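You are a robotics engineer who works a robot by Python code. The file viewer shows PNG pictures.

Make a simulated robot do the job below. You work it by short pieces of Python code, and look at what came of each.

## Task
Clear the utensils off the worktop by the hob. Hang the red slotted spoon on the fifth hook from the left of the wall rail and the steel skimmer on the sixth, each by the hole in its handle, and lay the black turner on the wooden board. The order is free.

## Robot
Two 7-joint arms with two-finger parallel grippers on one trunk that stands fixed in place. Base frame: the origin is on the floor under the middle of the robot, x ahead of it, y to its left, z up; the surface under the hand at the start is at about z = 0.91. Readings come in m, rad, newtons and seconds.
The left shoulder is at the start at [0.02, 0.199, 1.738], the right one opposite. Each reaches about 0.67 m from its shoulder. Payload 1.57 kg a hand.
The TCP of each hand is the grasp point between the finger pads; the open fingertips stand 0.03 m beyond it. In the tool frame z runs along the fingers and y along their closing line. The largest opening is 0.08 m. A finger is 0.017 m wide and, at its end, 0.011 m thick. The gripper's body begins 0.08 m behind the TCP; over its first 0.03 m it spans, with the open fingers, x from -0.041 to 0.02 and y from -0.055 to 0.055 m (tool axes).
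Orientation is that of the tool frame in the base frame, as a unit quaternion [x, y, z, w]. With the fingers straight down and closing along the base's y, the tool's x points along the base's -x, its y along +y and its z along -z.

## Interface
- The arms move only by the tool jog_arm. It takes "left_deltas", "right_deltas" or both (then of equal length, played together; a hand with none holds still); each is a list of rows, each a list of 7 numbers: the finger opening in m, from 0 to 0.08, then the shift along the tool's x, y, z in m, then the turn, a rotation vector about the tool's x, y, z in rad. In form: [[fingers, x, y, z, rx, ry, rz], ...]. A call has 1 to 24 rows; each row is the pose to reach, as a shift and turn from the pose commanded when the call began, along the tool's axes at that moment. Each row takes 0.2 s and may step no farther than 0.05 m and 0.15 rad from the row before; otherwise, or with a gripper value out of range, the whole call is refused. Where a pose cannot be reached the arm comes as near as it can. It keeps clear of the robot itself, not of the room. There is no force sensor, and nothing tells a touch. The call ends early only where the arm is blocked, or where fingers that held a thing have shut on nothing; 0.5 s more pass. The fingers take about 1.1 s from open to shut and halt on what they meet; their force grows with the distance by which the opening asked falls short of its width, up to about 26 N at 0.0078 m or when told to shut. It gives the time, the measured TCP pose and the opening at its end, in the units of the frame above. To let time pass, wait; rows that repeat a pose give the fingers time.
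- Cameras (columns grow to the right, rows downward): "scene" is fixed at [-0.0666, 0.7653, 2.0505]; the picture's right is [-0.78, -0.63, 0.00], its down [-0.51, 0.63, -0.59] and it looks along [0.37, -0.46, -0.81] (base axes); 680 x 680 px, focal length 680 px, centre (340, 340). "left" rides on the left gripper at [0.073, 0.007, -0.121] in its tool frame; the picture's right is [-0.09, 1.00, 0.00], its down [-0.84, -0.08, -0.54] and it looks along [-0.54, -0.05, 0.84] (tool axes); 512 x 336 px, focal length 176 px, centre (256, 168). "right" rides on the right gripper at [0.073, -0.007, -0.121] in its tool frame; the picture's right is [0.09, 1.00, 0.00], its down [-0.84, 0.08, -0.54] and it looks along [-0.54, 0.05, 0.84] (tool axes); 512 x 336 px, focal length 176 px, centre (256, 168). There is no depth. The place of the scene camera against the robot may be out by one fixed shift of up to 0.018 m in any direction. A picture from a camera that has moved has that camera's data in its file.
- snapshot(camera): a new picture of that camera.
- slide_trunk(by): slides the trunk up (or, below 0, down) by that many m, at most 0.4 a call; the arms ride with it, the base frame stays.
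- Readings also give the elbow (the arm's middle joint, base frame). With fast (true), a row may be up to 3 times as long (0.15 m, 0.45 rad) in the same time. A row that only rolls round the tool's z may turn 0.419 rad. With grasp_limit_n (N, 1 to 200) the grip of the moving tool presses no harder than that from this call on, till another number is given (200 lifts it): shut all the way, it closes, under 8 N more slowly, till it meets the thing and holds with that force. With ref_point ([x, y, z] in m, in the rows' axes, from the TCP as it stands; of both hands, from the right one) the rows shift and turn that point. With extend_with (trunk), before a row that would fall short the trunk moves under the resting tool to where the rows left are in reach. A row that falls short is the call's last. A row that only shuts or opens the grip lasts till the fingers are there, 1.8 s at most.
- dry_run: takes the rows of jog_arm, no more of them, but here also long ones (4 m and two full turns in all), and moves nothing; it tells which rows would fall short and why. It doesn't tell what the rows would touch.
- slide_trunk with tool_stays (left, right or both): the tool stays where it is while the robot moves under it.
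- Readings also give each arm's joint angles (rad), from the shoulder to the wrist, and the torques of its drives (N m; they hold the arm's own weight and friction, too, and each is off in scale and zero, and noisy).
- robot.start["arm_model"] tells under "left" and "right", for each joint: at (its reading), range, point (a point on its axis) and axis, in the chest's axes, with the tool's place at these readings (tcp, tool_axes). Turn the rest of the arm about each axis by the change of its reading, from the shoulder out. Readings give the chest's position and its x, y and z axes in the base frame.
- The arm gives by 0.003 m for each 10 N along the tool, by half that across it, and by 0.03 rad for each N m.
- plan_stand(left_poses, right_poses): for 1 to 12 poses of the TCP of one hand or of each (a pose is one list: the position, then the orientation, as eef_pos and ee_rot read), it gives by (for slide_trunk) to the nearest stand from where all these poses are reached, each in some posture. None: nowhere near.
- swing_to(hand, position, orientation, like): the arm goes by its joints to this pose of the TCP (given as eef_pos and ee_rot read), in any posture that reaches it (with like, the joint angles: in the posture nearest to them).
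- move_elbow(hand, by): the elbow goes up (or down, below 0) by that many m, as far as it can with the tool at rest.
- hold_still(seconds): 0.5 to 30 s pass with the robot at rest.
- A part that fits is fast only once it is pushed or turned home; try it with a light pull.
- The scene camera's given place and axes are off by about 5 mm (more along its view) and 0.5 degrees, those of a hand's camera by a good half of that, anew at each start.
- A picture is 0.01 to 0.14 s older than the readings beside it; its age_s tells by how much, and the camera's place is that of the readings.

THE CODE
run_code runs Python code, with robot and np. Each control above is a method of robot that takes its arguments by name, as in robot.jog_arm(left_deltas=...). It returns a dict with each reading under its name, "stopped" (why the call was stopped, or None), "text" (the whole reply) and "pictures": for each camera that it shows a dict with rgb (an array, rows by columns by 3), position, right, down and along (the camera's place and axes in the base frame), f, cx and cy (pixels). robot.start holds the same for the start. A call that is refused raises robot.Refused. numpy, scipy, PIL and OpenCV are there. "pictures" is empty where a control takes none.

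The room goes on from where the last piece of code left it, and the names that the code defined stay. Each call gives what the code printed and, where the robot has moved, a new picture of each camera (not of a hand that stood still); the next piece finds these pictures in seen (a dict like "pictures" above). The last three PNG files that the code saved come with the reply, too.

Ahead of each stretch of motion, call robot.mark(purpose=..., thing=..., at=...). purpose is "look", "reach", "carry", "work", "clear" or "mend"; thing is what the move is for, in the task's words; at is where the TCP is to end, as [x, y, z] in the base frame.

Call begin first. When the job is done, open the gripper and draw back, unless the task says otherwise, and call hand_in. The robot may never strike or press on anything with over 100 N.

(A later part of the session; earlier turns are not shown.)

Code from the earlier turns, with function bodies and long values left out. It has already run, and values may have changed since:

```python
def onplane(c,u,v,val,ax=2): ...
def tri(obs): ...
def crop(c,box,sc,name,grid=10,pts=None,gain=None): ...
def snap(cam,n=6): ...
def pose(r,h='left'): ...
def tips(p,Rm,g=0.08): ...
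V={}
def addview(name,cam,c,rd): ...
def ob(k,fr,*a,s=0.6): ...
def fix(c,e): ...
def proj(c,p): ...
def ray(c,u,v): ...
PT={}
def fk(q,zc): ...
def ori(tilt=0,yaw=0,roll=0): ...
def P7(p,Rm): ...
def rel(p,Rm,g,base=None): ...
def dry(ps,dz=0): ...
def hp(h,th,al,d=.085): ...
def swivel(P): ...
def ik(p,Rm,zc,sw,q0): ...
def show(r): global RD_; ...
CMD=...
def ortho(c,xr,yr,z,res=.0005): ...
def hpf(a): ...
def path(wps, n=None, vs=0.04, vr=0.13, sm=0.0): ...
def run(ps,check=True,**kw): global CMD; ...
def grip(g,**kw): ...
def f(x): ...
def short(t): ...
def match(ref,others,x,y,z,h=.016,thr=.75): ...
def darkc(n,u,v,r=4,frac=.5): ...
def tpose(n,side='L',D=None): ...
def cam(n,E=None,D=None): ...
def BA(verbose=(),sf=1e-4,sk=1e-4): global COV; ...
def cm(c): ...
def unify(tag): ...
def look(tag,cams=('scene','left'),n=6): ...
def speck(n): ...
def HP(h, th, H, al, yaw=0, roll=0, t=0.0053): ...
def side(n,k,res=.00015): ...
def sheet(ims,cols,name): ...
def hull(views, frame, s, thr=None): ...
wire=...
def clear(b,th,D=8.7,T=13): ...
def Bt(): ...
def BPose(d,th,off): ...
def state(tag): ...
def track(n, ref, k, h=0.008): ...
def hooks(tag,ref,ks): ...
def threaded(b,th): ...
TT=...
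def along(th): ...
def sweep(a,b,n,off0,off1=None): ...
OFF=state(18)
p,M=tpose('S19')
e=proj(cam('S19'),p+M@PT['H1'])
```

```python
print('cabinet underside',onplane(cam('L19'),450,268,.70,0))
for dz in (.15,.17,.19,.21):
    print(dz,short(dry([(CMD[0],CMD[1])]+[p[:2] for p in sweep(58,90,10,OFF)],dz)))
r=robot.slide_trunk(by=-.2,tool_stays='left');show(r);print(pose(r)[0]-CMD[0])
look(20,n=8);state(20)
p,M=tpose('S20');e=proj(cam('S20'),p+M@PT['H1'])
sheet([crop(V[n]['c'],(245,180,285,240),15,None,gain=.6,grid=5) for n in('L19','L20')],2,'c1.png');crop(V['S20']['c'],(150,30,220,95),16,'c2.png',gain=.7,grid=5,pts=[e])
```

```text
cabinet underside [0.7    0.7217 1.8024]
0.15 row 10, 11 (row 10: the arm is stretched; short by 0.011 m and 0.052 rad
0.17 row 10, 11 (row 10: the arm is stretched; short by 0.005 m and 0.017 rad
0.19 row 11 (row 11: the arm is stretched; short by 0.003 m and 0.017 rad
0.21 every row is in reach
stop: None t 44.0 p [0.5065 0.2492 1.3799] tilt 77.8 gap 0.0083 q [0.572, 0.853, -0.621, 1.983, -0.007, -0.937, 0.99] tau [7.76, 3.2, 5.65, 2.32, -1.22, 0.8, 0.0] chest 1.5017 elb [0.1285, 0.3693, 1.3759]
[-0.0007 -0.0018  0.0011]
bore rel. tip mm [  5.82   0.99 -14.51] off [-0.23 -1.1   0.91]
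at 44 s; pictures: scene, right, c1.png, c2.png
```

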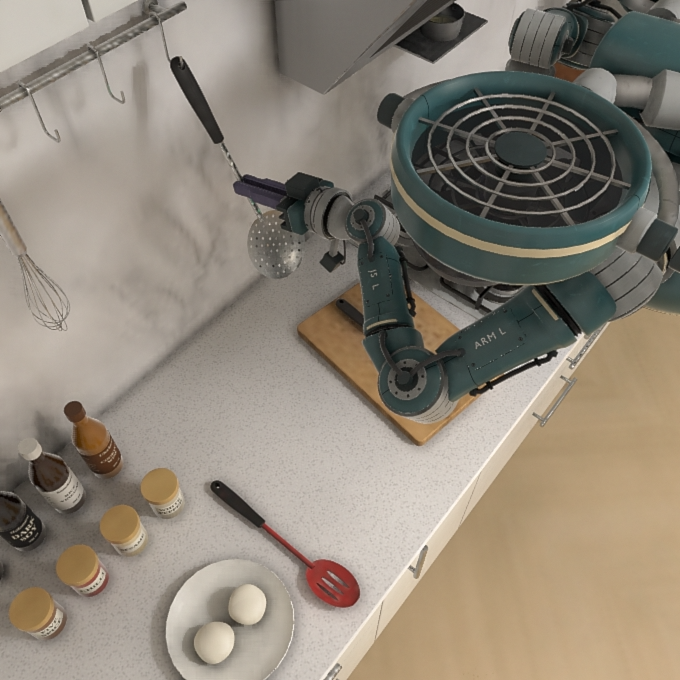

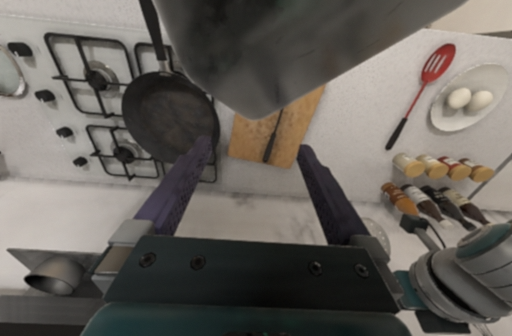

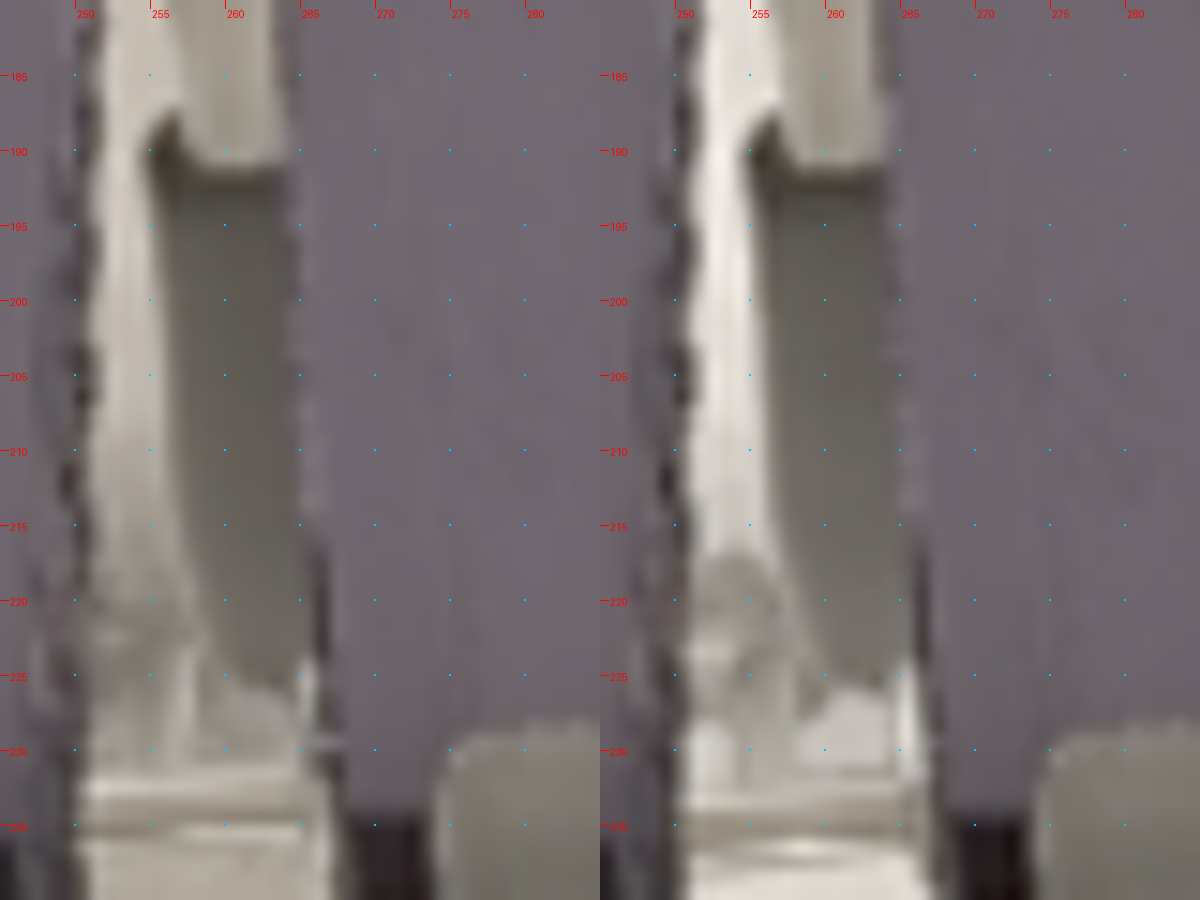

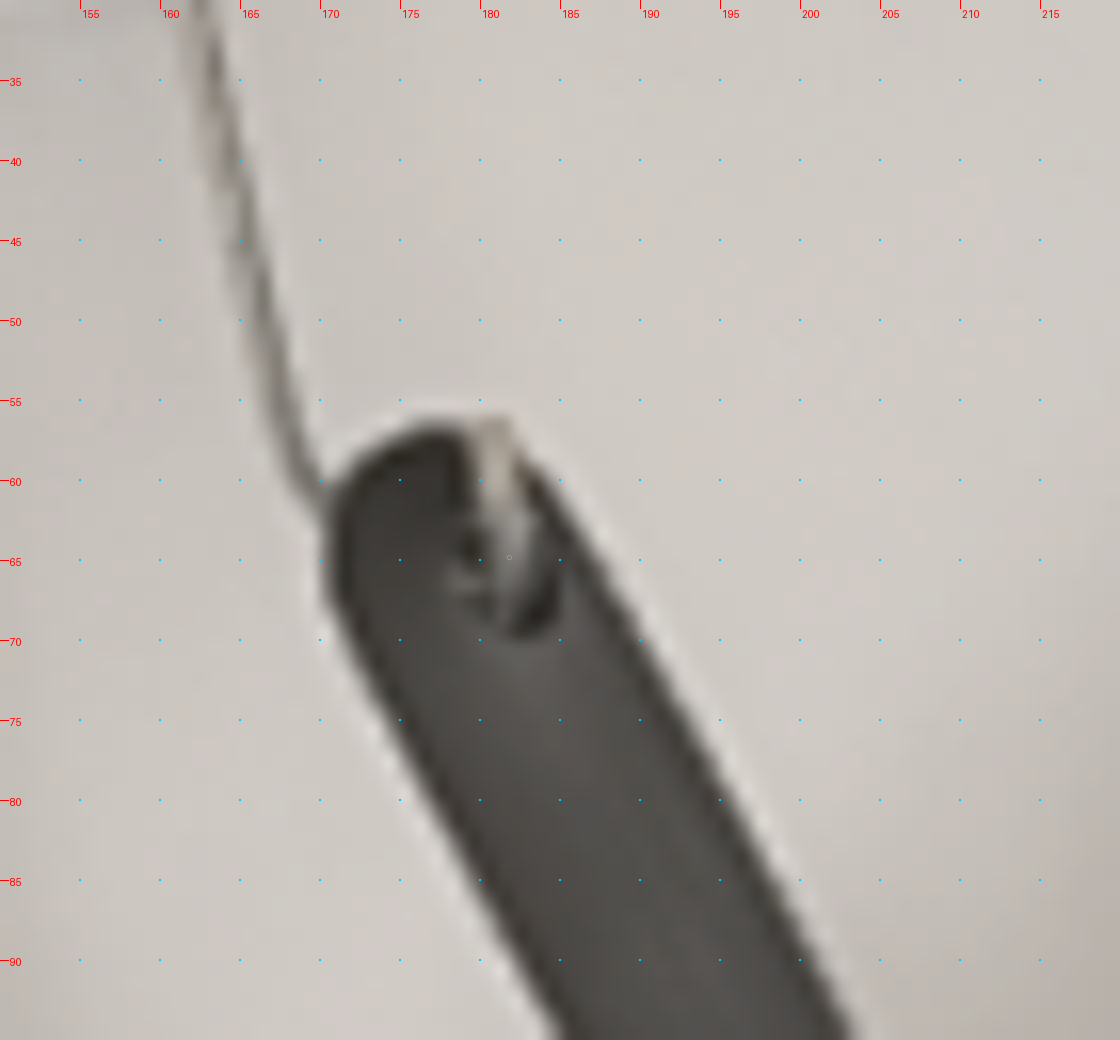

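```python
OFF2=np.array([.0004,-.0013,.0001])
run(sweep(58,88,11,OFF,OFF2))
look(21,n=8);state(21)
p,M=tpose('S21');e=proj(cam('S21'),p+M@PT['H1'])
sheet([crop(V[n]['c'],(245,180,285,240),15,None,gain=.6,grid=5) for n in('L20','L21')],2,'c1.png');crop(V['S21']['c'],(150,30,220,95),16,'c2.png',gain=.7,grid=5,pts=[e])
```

```text
stop: None t 46.6 p [0.6047 0.2479 1.336 ] tilt 108.3 gap 0.0083 q [0.798, -0.129, 0.738, 0.658, -1.038, 0.642, 0.438] tau [10.31, 1.0, -1.87, 3.18, 0.28, 1.0, -0.07] chest 1.5012 elb [0.2026, 0.1849, 1.3486]
   err mm [ 0.6 -2.3  0.7] deg [ 0.15 -0.23  0.08]
bore rel. tip mm [ 12.4   -1.07 -16.94] off [-0.78 -2.37  1.44]
at 47 s; pictures: scene, left, c1.png, c2.png
```

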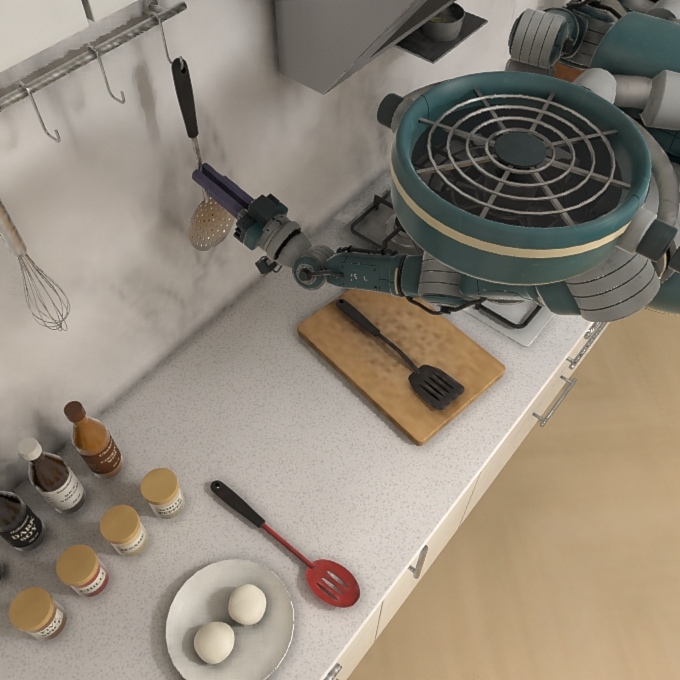

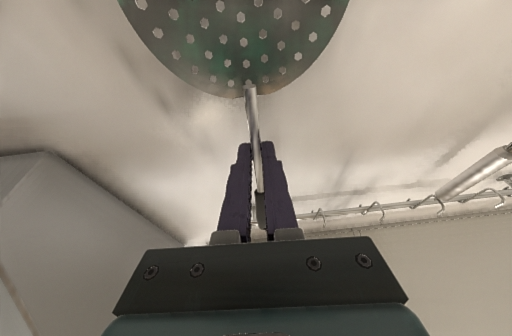

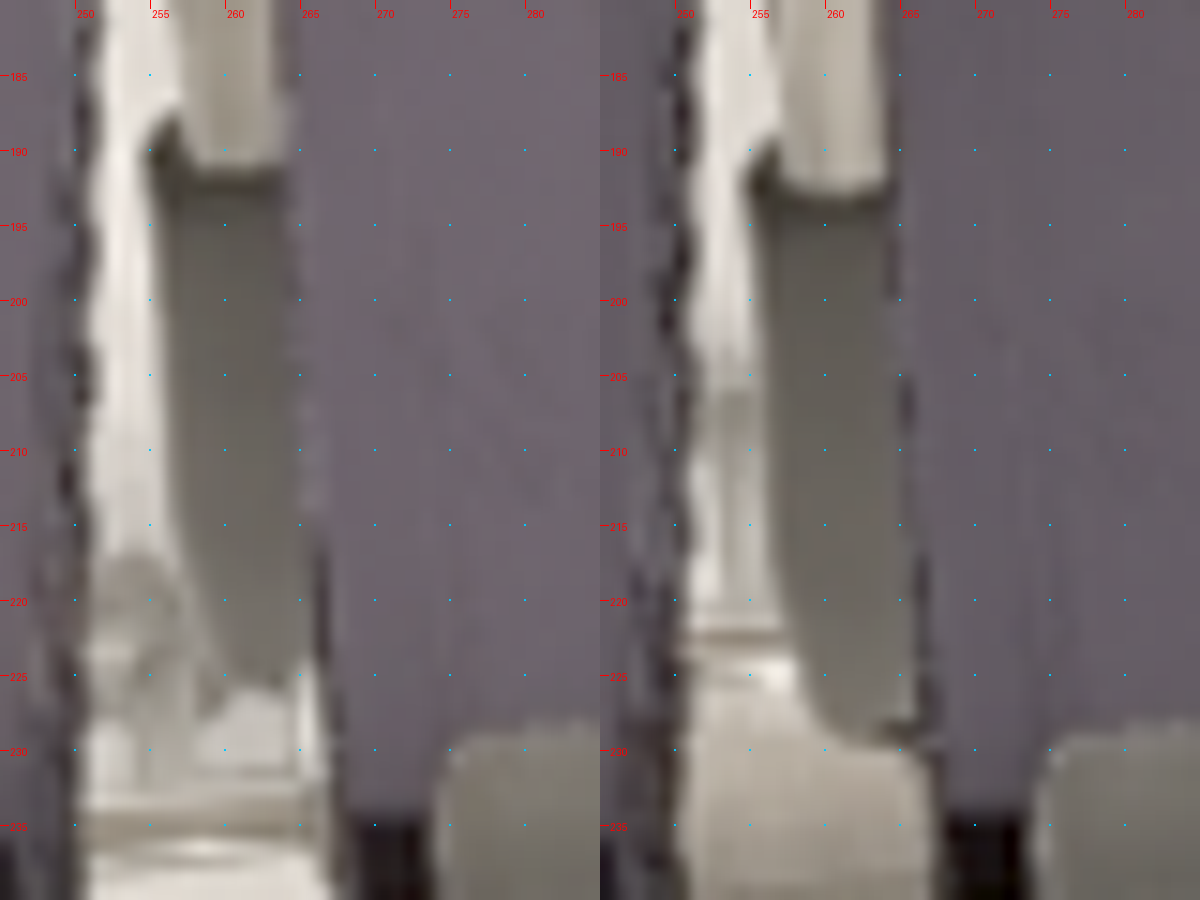

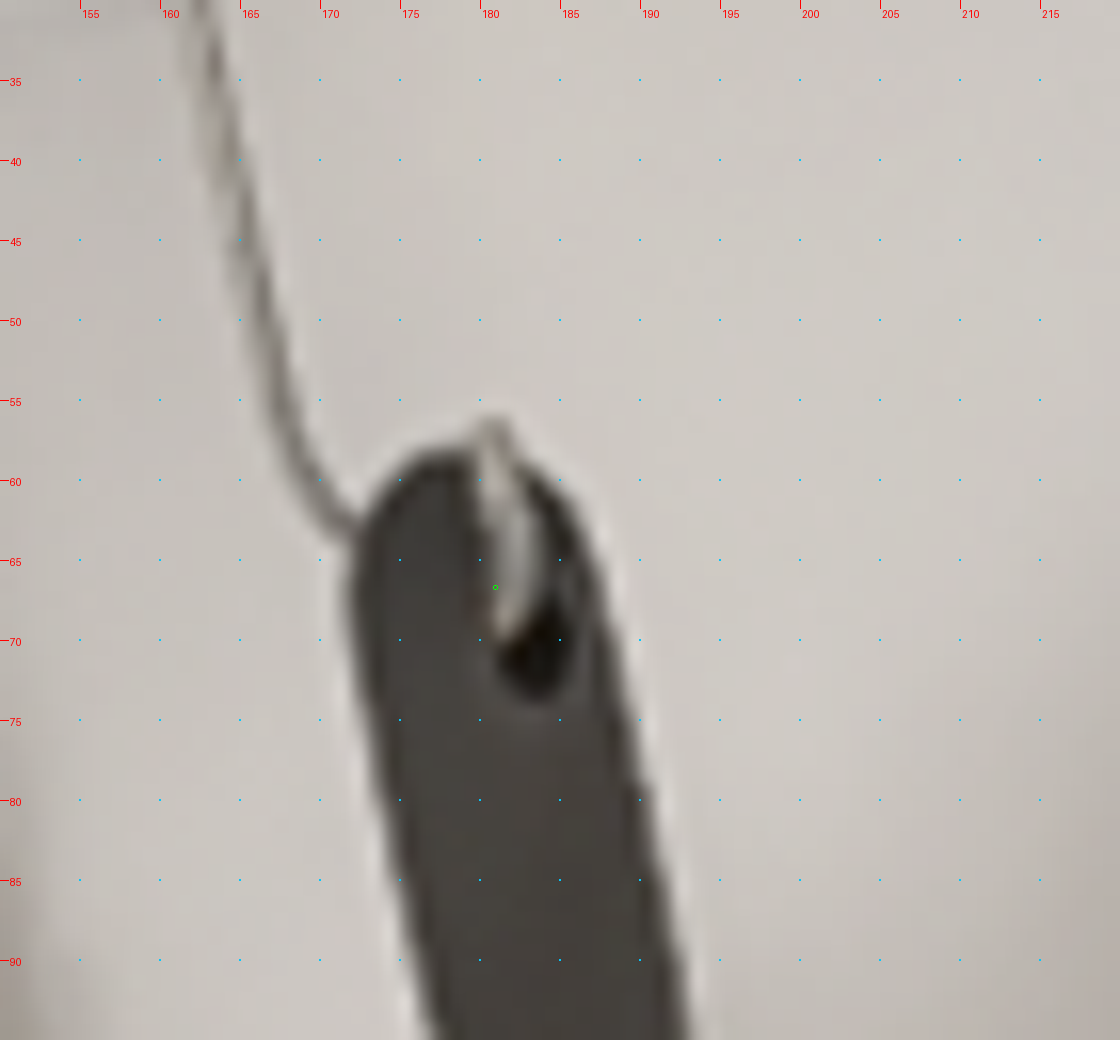

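```python
print('cabinet underside',onplane(cam('L21'),450,216,.70,0))
ret=path([(CMD[0]-.06*CMD[1][:,2]+[0,0,.01],ori(102,0,0),.045)],n=4)
print(short(dry([p[:2] for p in ret])))
pre=np.array([.266,.5095,.985])
print(short(dry([p[:2] for p in ret]+[(pre+[0,0,.15],ori(20))])))
q0=np.array(RD_['left_joint angles']);print(swivel(fk(q0,1.5)[2]))
q1,e=ik(pre+[0,0,.15],ori(20),1.502,60,np.array([-0.12,0.93,0.14,1.11,1.3,-0.85,-0.62]));print(q1,e)
qa,e=ik(ret[-1][0],ret[-1][1],1.502,swivel(fk(q0,1.5)[2]),q0);print(qa,e)
for t in np.linspace(0,1,8):
    p,M,P=fk(qa*(1-t)+q1*t,1.502);print(p,M[:,2],P[5])
crop(V['L21']['c'],(280,130,512,300),6,'c1.png',gain=.8)
```

```text
cabinet underside [0.7    0.8496 1.8276]
every row is in reach
every row is in reach
-39.65881541775023
[-0.249   0.8843  0.4545  1.3304  1.0649 -1.2201 -0.5052] 9.597706819882109e-12
[ 0.503  -0.3253  0.7264  1.3498 -1.7408  0.6127  1.2414] 3.186318693492996e-15
[0.5471 0.2473 1.3267] [0.9781 0.     0.2079] [0.3417 0.2473 1.2831]
[0.5118 0.3642 1.3055] [0.931  0.3099 0.1928] [0.3163 0.2991 1.265 ]
[0.4644 0.4609 1.2734] [0.838  0.5399 0.0797] [0.2884 0.3475 1.2567]
[0.4162 0.5306 1.2341] [ 0.7408  0.662  -0.114 ] [0.2606 0.3916 1.258 ]
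[0.3738 0.5695 1.1929] [ 0.6586  0.6624 -0.3571] [0.2355 0.4304 1.2679]
[0.3375 0.5766 1.1573] [ 0.5829  0.5393 -0.6077] [0.2151 0.4634 1.285 ]
[0.3032 0.5543 1.1354] [ 0.4868  0.3069 -0.8178] [0.201  0.4898 1.3072]
[0.266  0.5095 1.135 ] [ 0.342  -0.     -0.9397] [0.1942 0.5095 1.3323]
at 47 s; pictures: scene, c1.png
```

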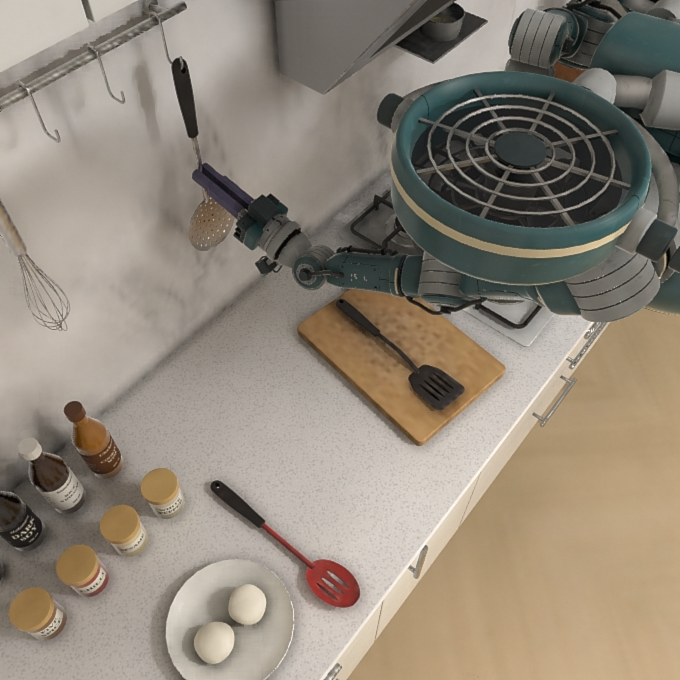

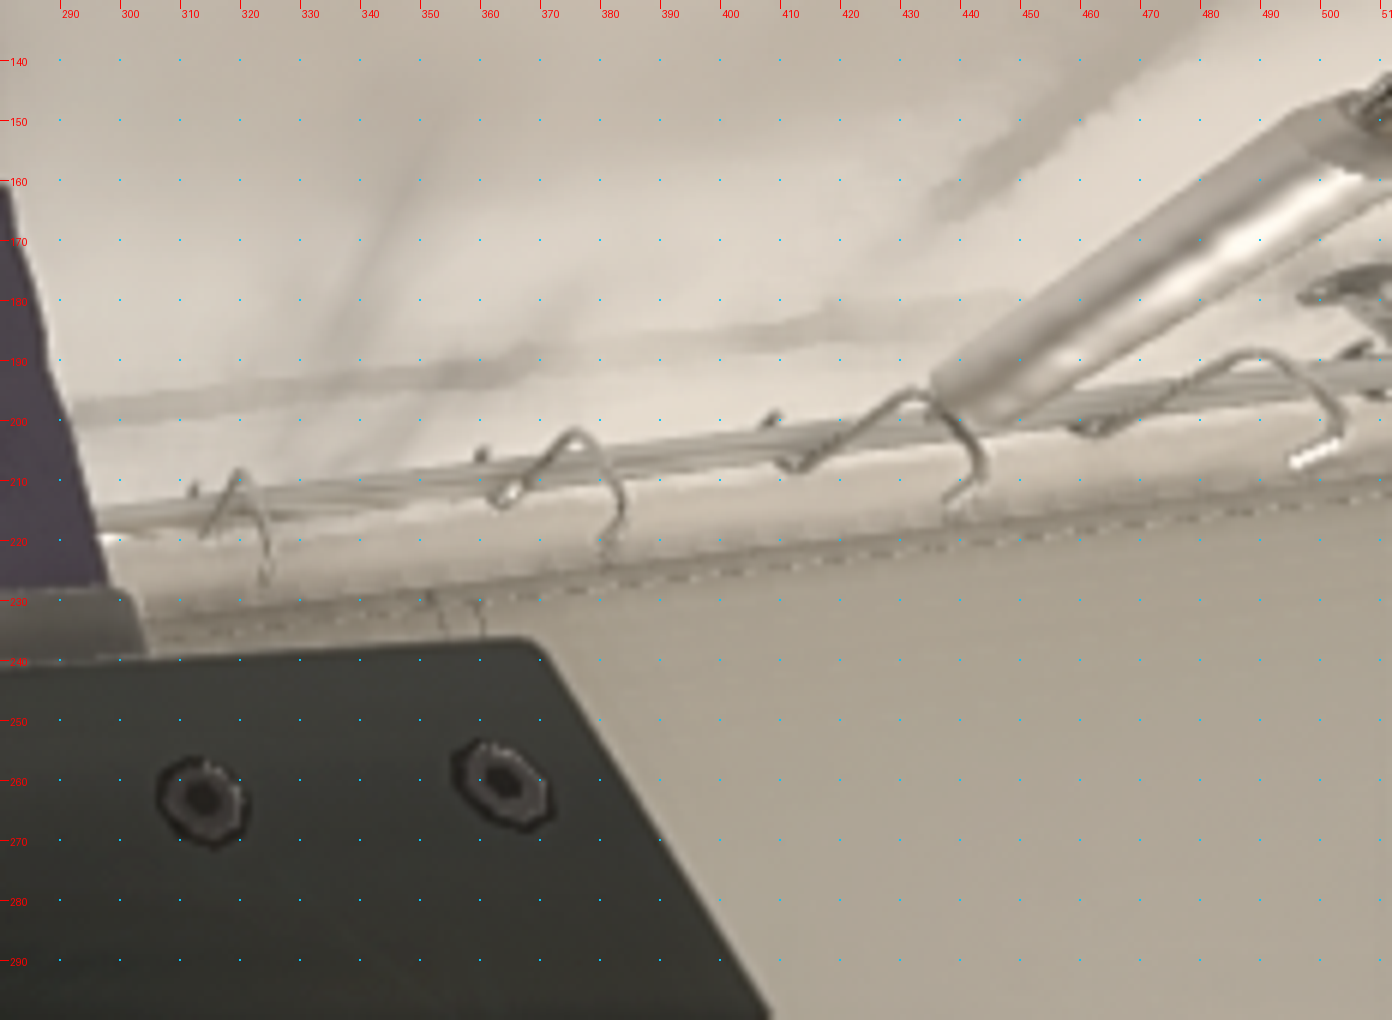

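```python
robot.mark(purpose='clear',thing='steel skimmer',at=[float(x) for x in ret[-1][0]])
grip(.045)
run(path([(CMD[0]-.06*CMD[1][:,2]+[0,0,.01],ori(102,0,0),.05)],n=4))
look(22,n=4)
crop(V['S22']['c'],(100,0,320,280),4,'c1.png',gain=.8,grid=20);crop(V['L22']['c'],(0,0,512,336),3,'c2.png',grid=20)
robot.mark(purpose='reach',thing='red slotted spoon',at=[.269,.5095,.943])
show(robot.swing_to(hand='left',position=[float(x) for x in pre+[0,0,.15]],orientation=P7(pre,ori(20))[3:],like=[float(x) for x in q1]))
CMD=[pre+[0,0,.15],ori(20)]
assert RD_['stopped'] is None
show(robot.slide_trunk(by=-.15));CMD[0]=pre.copy()
look(23,('scene','left','right'))
crop(V['L23']['c'],(0,0,512,336),3,'c3.png',grid=20,pts=[proj(cam('L23'),PT[k]) for k in('sp_hole','sp_neck','sp_bowl')])
```

```text
stop: None t 47.6 p [0.6046 0.2485 1.3359] tilt 107.9 gap 0.0452 q [0.789, -0.133, 0.728, 0.679, -1.045, 0.625, 0.463] tau [9.34, 1.01, -1.49, 2.7, 0.23, 0.84, -0.08] chest 1.5025 elb [0.2054, 0.1839, 1.347]
   err mm [ 0.5 -1.7  0.6] deg [-0.18  0.08  0.03]
stop: None t 48.9 p [0.5483 0.2453 1.3264] tilt 102.2 gap 0.049 q [0.36, -0.072, 0.295, 1.34, -1.312, 0.291, 1.192] tau [7.62, 0.5, -0.42, 3.48, 0.35, 0.46, -0.11] chest 1.5025 elb [0.1279, 0.1903, 1.2877]
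   err mm [ 1.2 -2.  -0.3] deg [-0.27 -0.18  0.22]
stop: None t 52.2 p [0.2644 0.5106 1.1352] tilt 19.9 gap 0.049 q [-0.251, 0.887, 0.449, 1.33, 1.065, -1.213, -0.503] tau [2.31, 8.94, 3.57, 1.95, 0.18, 0.23, -0.12] chest 1.5029 elb [0.0058, 0.3918, 1.3574]
stop: None t 54.7 p [0.2659 0.509  0.9862] tilt 19.9 gap 0.049 q [-0.253, 0.885, 0.456, 1.339, 1.061, -1.218, -0.496] tau [2.69, 8.02, 3.34, 1.45, 0.16, 0.4, -0.12] chest 1.3517 elb [0.0069, 0.391, 1.2052]
at 55 s; pictures: scene, right, left, c1.png, c2.png, c3.png
```

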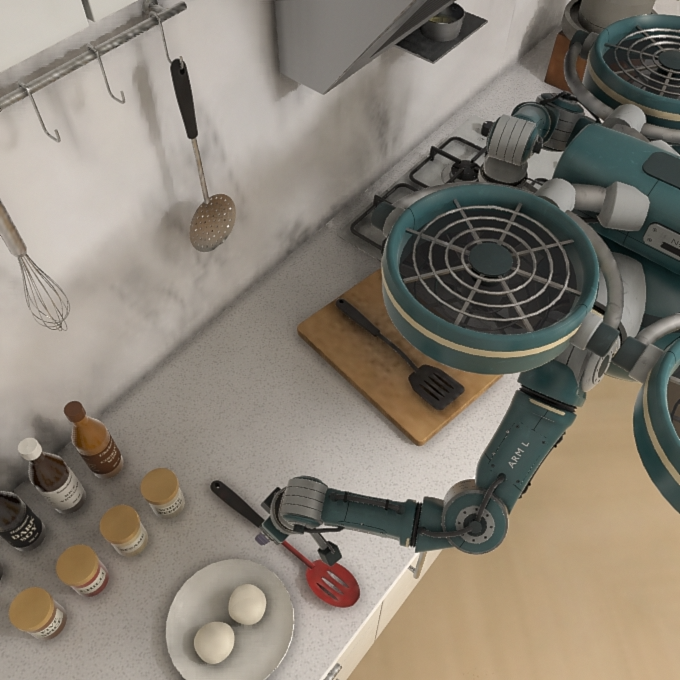

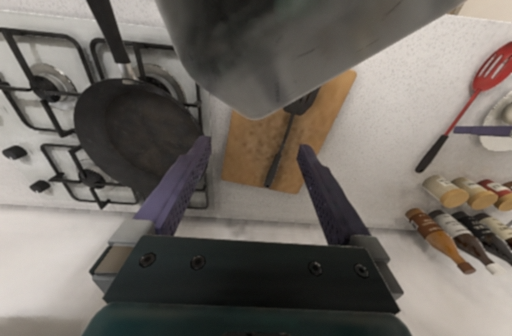

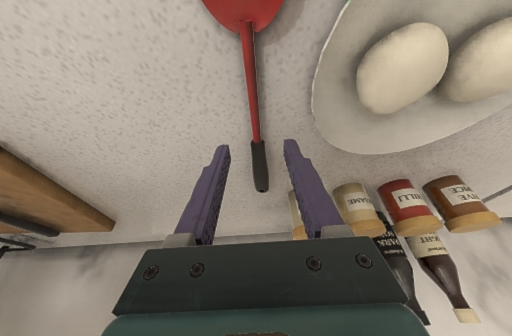

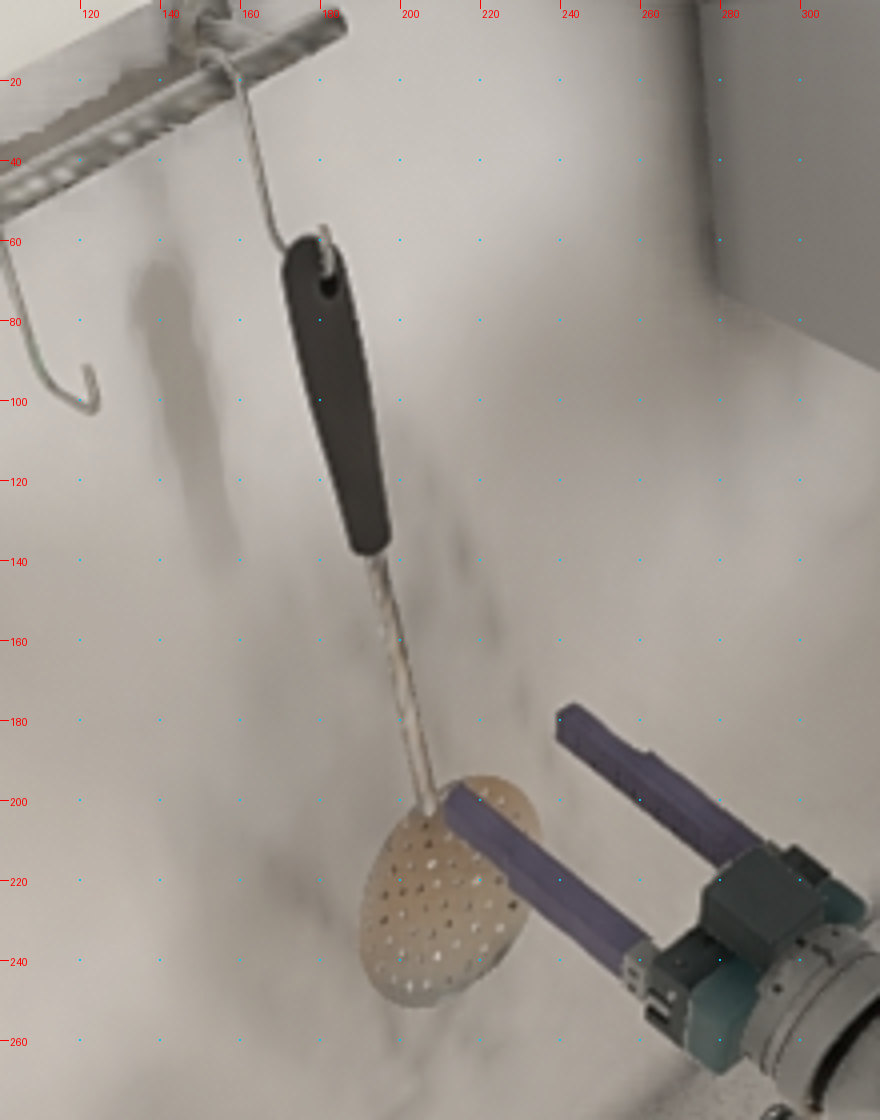

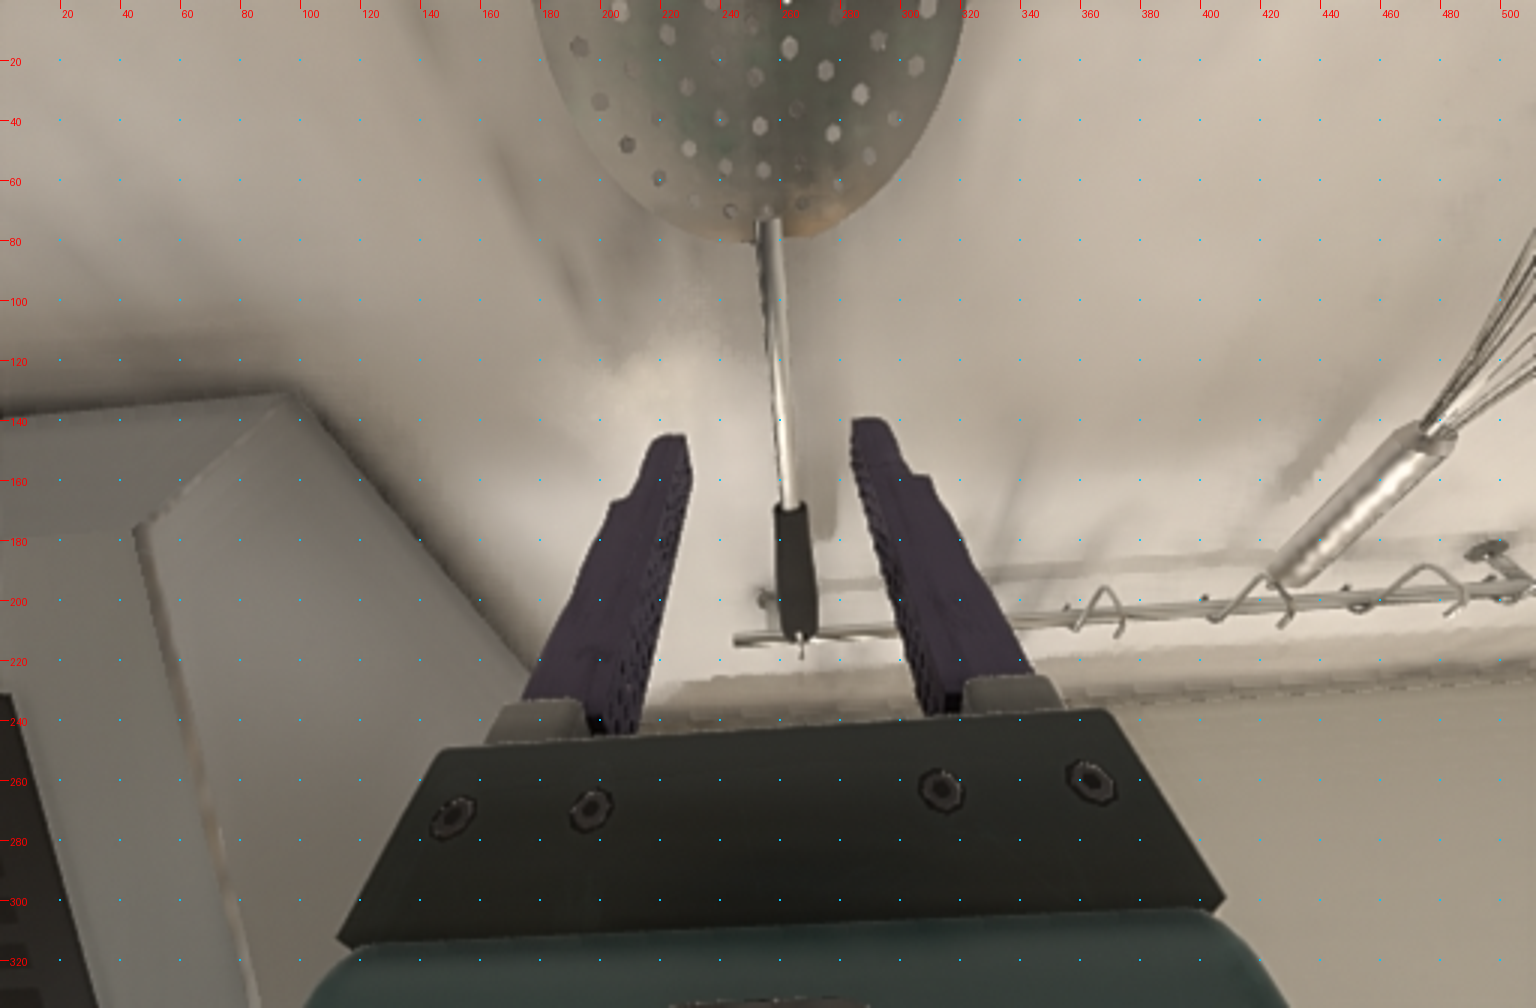

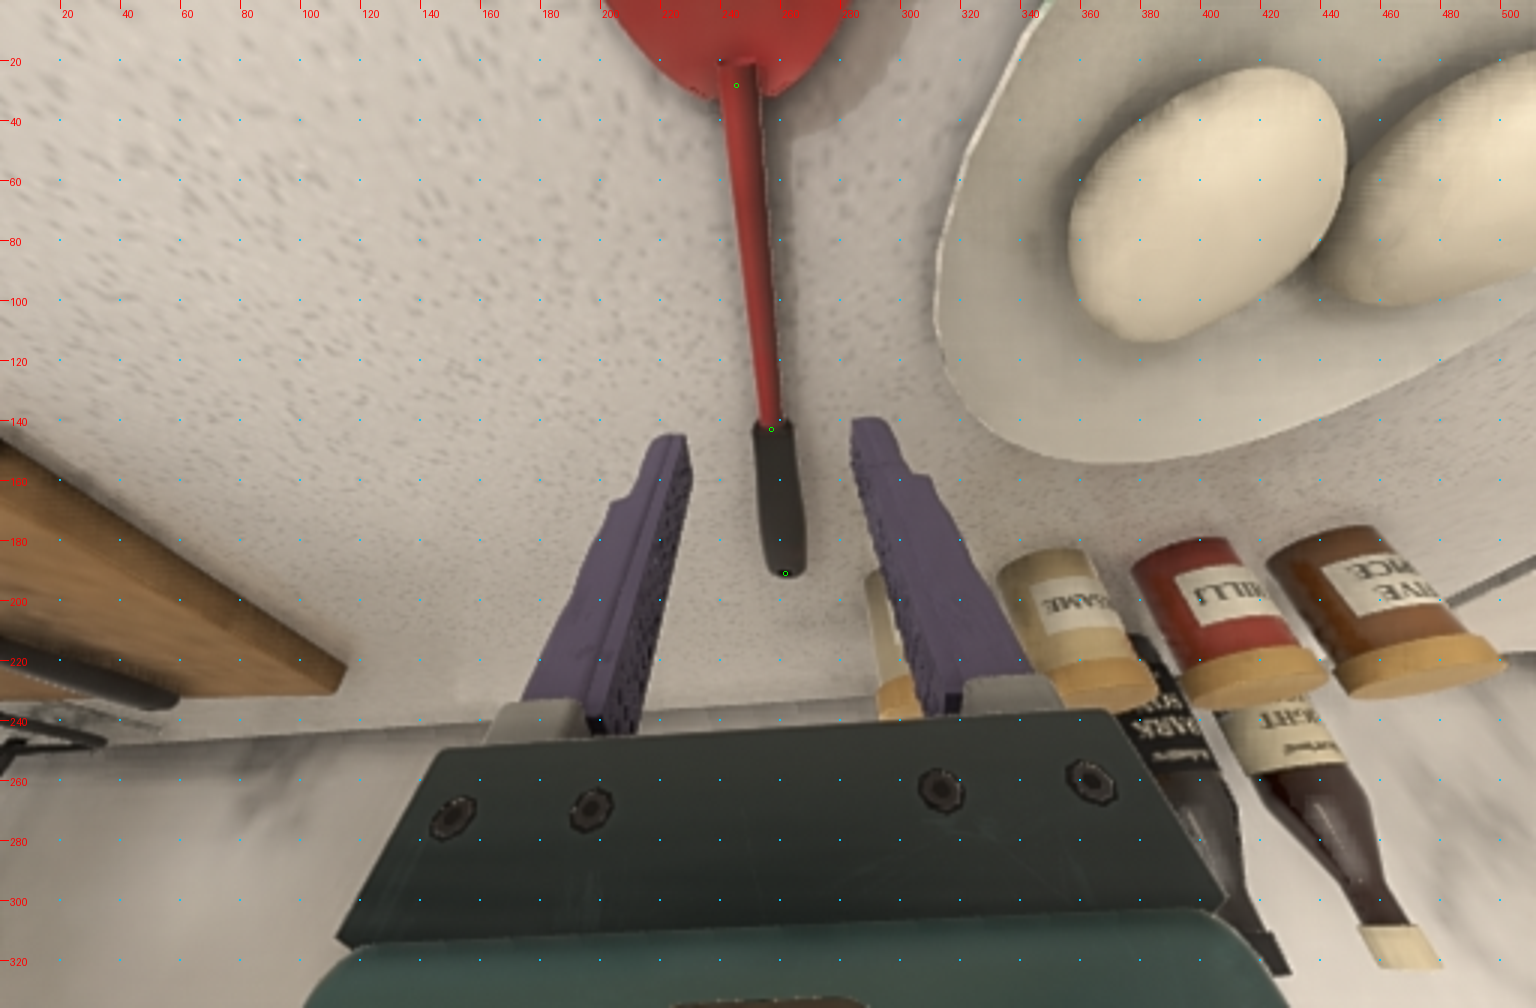

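```python
print('plate rim',onplane(cam('L23'),312,105,.93))
run(path([([.269,.5097,.9422],ori(20),.032)],n=3))
look(24,('scene','left'))
c=cam('L24');crop(V['L24']['c'],(200,100,320,250),8,'c1.png',gain=.6,pts=[proj(c,PT['sp_hole']),proj(c,PT['sp_neck'])])
d=np.abs(V['S24']['c']['f32'][470:510,200:240].mean(2)-V['S23']['c']['f32'][470:510,200:240].mean(2));print(d.max(),(d>45).sum())
if (d>45).sum()<10:
    grip(0.0)
    look(25,('scene','left','right'))
    crop(V['L25']['c'],(200,100,320,250),8,'c2.png',gain=.6);crop(V['R25']['c'],(390,20,512,200),6,'c3.png',grid=10)
```

```text
plate rim [0.2532 0.564  0.93  ]
stop: None t 55.7 p [0.27   0.5102 0.9421] tilt 19.9 gap 0.0321 q [-0.131, 0.827, 0.339, 1.14, 1.037, -1.105, -0.607] tau [2.0, 8.22, 3.21, 2.09, 0.1, 0.38, -0.04] chest 1.3517 elb [0.0246, 0.3797, 1.1957]
   err mm [ 1.   0.5 -0.1] deg [0.11 0.08 0.02]
4.8888888888888715 0
stop: None t 56.7 p [0.27   0.5102 0.9423] tilt 19.9 gap 0.0083 q [-0.133, 0.827, 0.339, 1.141, 1.037, -1.105, -0.607] tau [2.49, 8.66, 3.22, 1.86, 0.2, 0.32, -0.07] chest 1.3517 elb [0.0246, 0.3797, 1.1957]
   err mm [1.  0.5 0.1] deg [0.11 0.08 0.02]
at 57 s; pictures: scene, left, c1.png, c2.png, c3.png
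```

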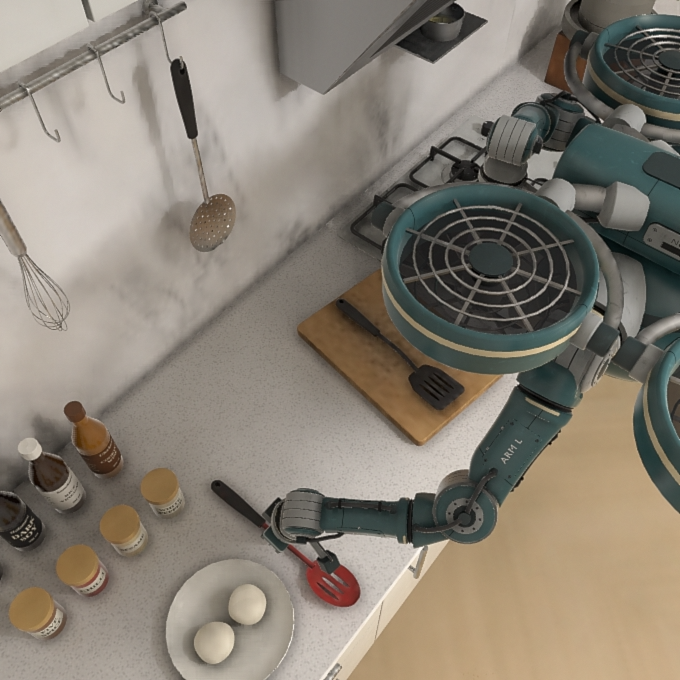

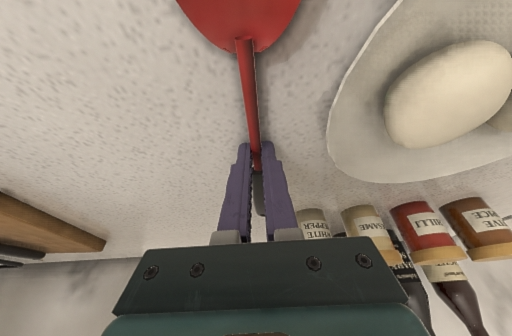

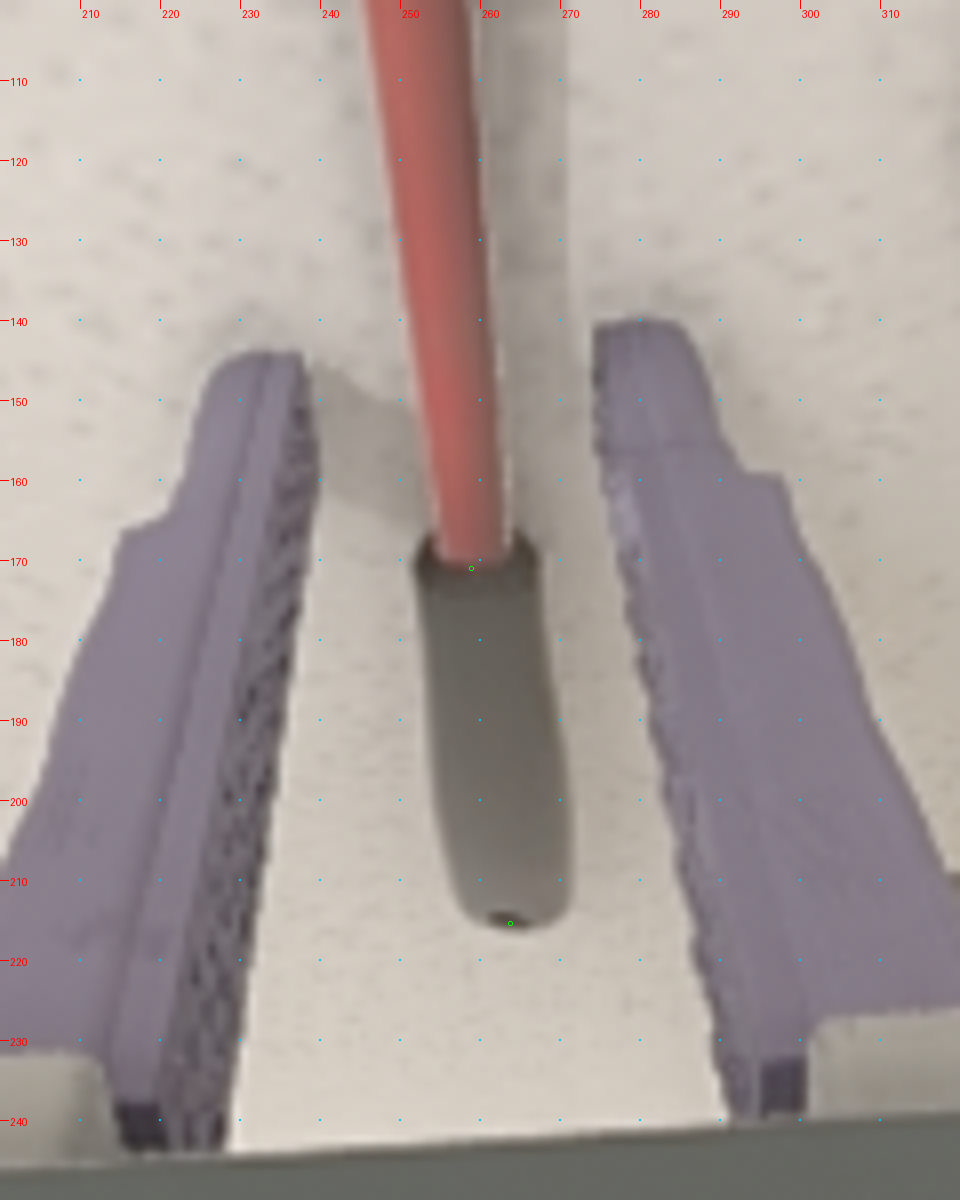

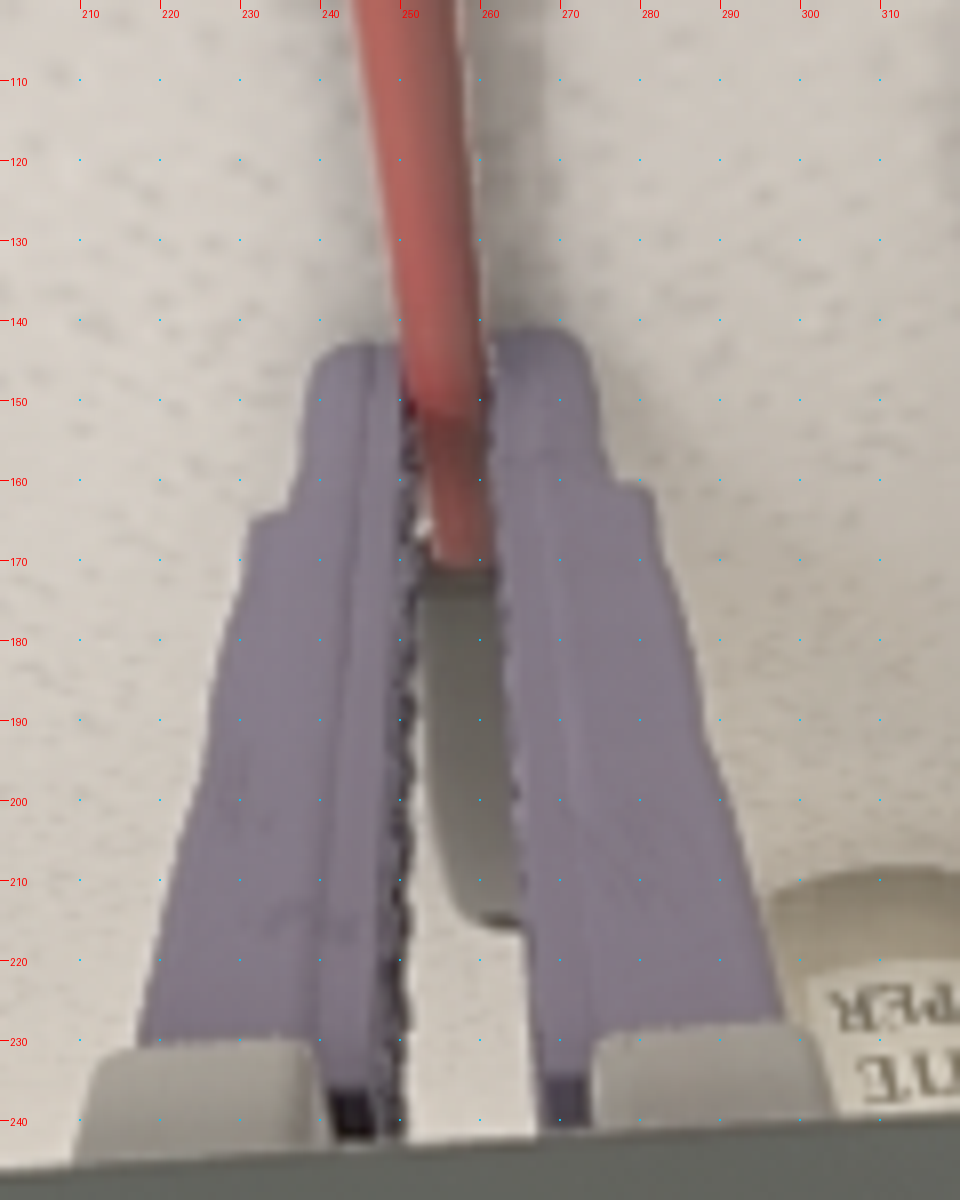

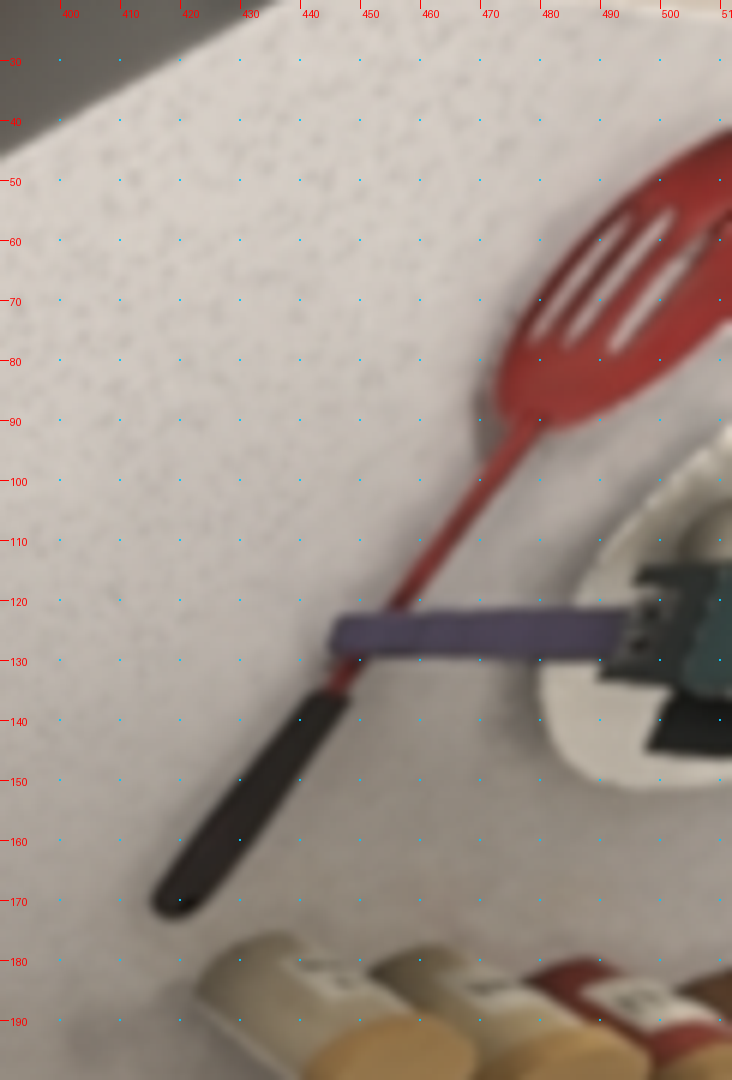

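```python
robot.mark(purpose='carry',thing='red slotted spoon',at=[.607,.35,1.378])
run(path([([.276,.503,.998],ori(20),0)],n=4))
look(26,('scene','left','right'))
sheet([crop(V[n]['c'],(245,165,285,225),15,None,gain=.6,grid=5) for n in('L25','L26')],2,'c1.png')
for n in('L23','L24','L25','L26'): speck(n)
ob('sp_hole','W','L23',*darkc('L23',261.7,190.7,4),'L24',263.4,214.9,s=.35)
BA(['sp_h'])
p,M=tpose('L25');h=M.T@(PT['sp_hole']-p);PT['H2']=h.copy();print(h)
for n in('S0','S25','S26'):
    p,M=tpose(n);e=proj(cam(n),p+M@h if n!='S0' else PT['sp_hole']);print(n,e,darkc(n,*e,3))
sheet([crop(V[n]['c'],(195,455,245,505),14,None,gain=.6,grid=5) for n in('S25','S26')],2,'c2.png')
HK='k5';HN='H2';ROLL=-4;BOFF=np.array([0,.0006,-.0069]);Z3=np.zeros(3)
zc0=1.352
for zc,a in ((1.70,0),(1.67,0),(1.64,0),(1.61,0),(1.50,58),(1.46,58),(1.42,58),(1.46,66),(1.42,66)):
    seq=([(12,[-25,0,16]),(12,[-2,0,12])] if a==0 else [])+[(th,along(th)) for th in(12,25,35,45,58,66,72,78,83,88) if th>=a]
    ps=[([.36,.40,1.06],ori(28))]+[(BPose(d,th,Z3)[0]+[0,0,zc0-zc],BPose(d,th,Z3)[1]) for th,d in seq]
    print(zc,[0]+[s[0] for s in seq],short(dry(ps)))
```

```text
stop: None t 57.9 p [0.2755 0.5018 0.9969] tilt 19.9 gap 0.0083 q [-0.237, 0.902, 0.443, 1.388, 1.054, -1.257, -0.436] tau [2.69, 9.03, 3.69, 1.63, 0.24, 0.31, -0.12] chest 1.3517 elb [0.0094, 0.393, 1.2116]
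   err mm [-0.5 -1.2 -1.1] deg [0.   0.08 0.  ]
L23 10
L24 6
L25 8
L26 14
scene [ 0.0029 -0.0035  0.002  -0.0017  0.0013 -0.0053 -0.      0.    ] +- [0.0013 0.0015 0.0011 0.0012 0.0012 0.001  0.0001 0.0001]
left [ 0.     -0.0014  0.0016  0.0019  0.0056  0.0022  0.     -0.    ] +- [0.0002 0.0005 0.0006 0.001  0.001  0.0009 0.0001 0.0001]
right [ 0.0005 -0.0024  0.0022 -0.0059 -0.0009  0.0015 -0.     -0.    ] +- [0.0002 0.0005 0.0006 0.0017 0.0014 0.0016 0.0001 0.0001]
sp_hole [0.4143 0.5091 0.9243] sd [0.7 0.4 0.7] S0(0.0,0.1) L0(-0.0,0.5) R1(-0.4,0.3) L4(-0.1,-0.1) L3(-0.1,-0.2) L7(0.1,0.0) L23(0.0,0.1) L24(0.2,0.2)
chi2 91.33907001706025 482
[-0.1302 -0.0005  0.0663]
S0 [217.3462 485.1262] (217.31829673985362, 484.7624750499002)
S25 [217.3462 485.1262] (217.66944024205748, 484.36172465960664)
S26 [212.8742 466.3921] (213.35889929742387, 465.926668618267)
1.7 [0, 12, 12, 12, 25, 35, 45, 58, 66, 72, 78, 83, 88] row 10, 11, 12, 13 (row 10: the arm is stretched; short by 0.015 m and 0.087 rad
1.67 [0, 12, 12, 12, 25, 35, 45, 58, 66, 72, 78, 83, 88] row 10, 11, 12, 13 (row 10: the arm is stretched; short by 0.004 m and 0.017 rad
1.64 [0, 12, 12, 12, 25, 35, 45, 58, 66, 72, 78, 83, 88] row 11, 12, 13 (row 11: the arm is stretched; short by 0.011 m and 0.07 rad
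1.61 [0, 12, 12, 12, 25, 35, 45, 58, 66, 72, 78, 83, 88] row 12, 13 (row 12: the arm is stretched; short by 0.015 m and 0.087 rad
1.5 [0, 58, 66, 72, 78, 83, 88] every row is in reach
1.46 [0, 58, 66, 72, 78, 83, 88] every row is in reach
1.42 [0, 58, 66, 72, 78, 83, 88] every row is in reach
1.46 [0, 66, 72, 78, 83, 88] every row is in reach
1.42 [0, 66, 72, 78, 83, 88] every row is in reach
at 58 s; pictures: scene, left, c1.png, c2.png
```

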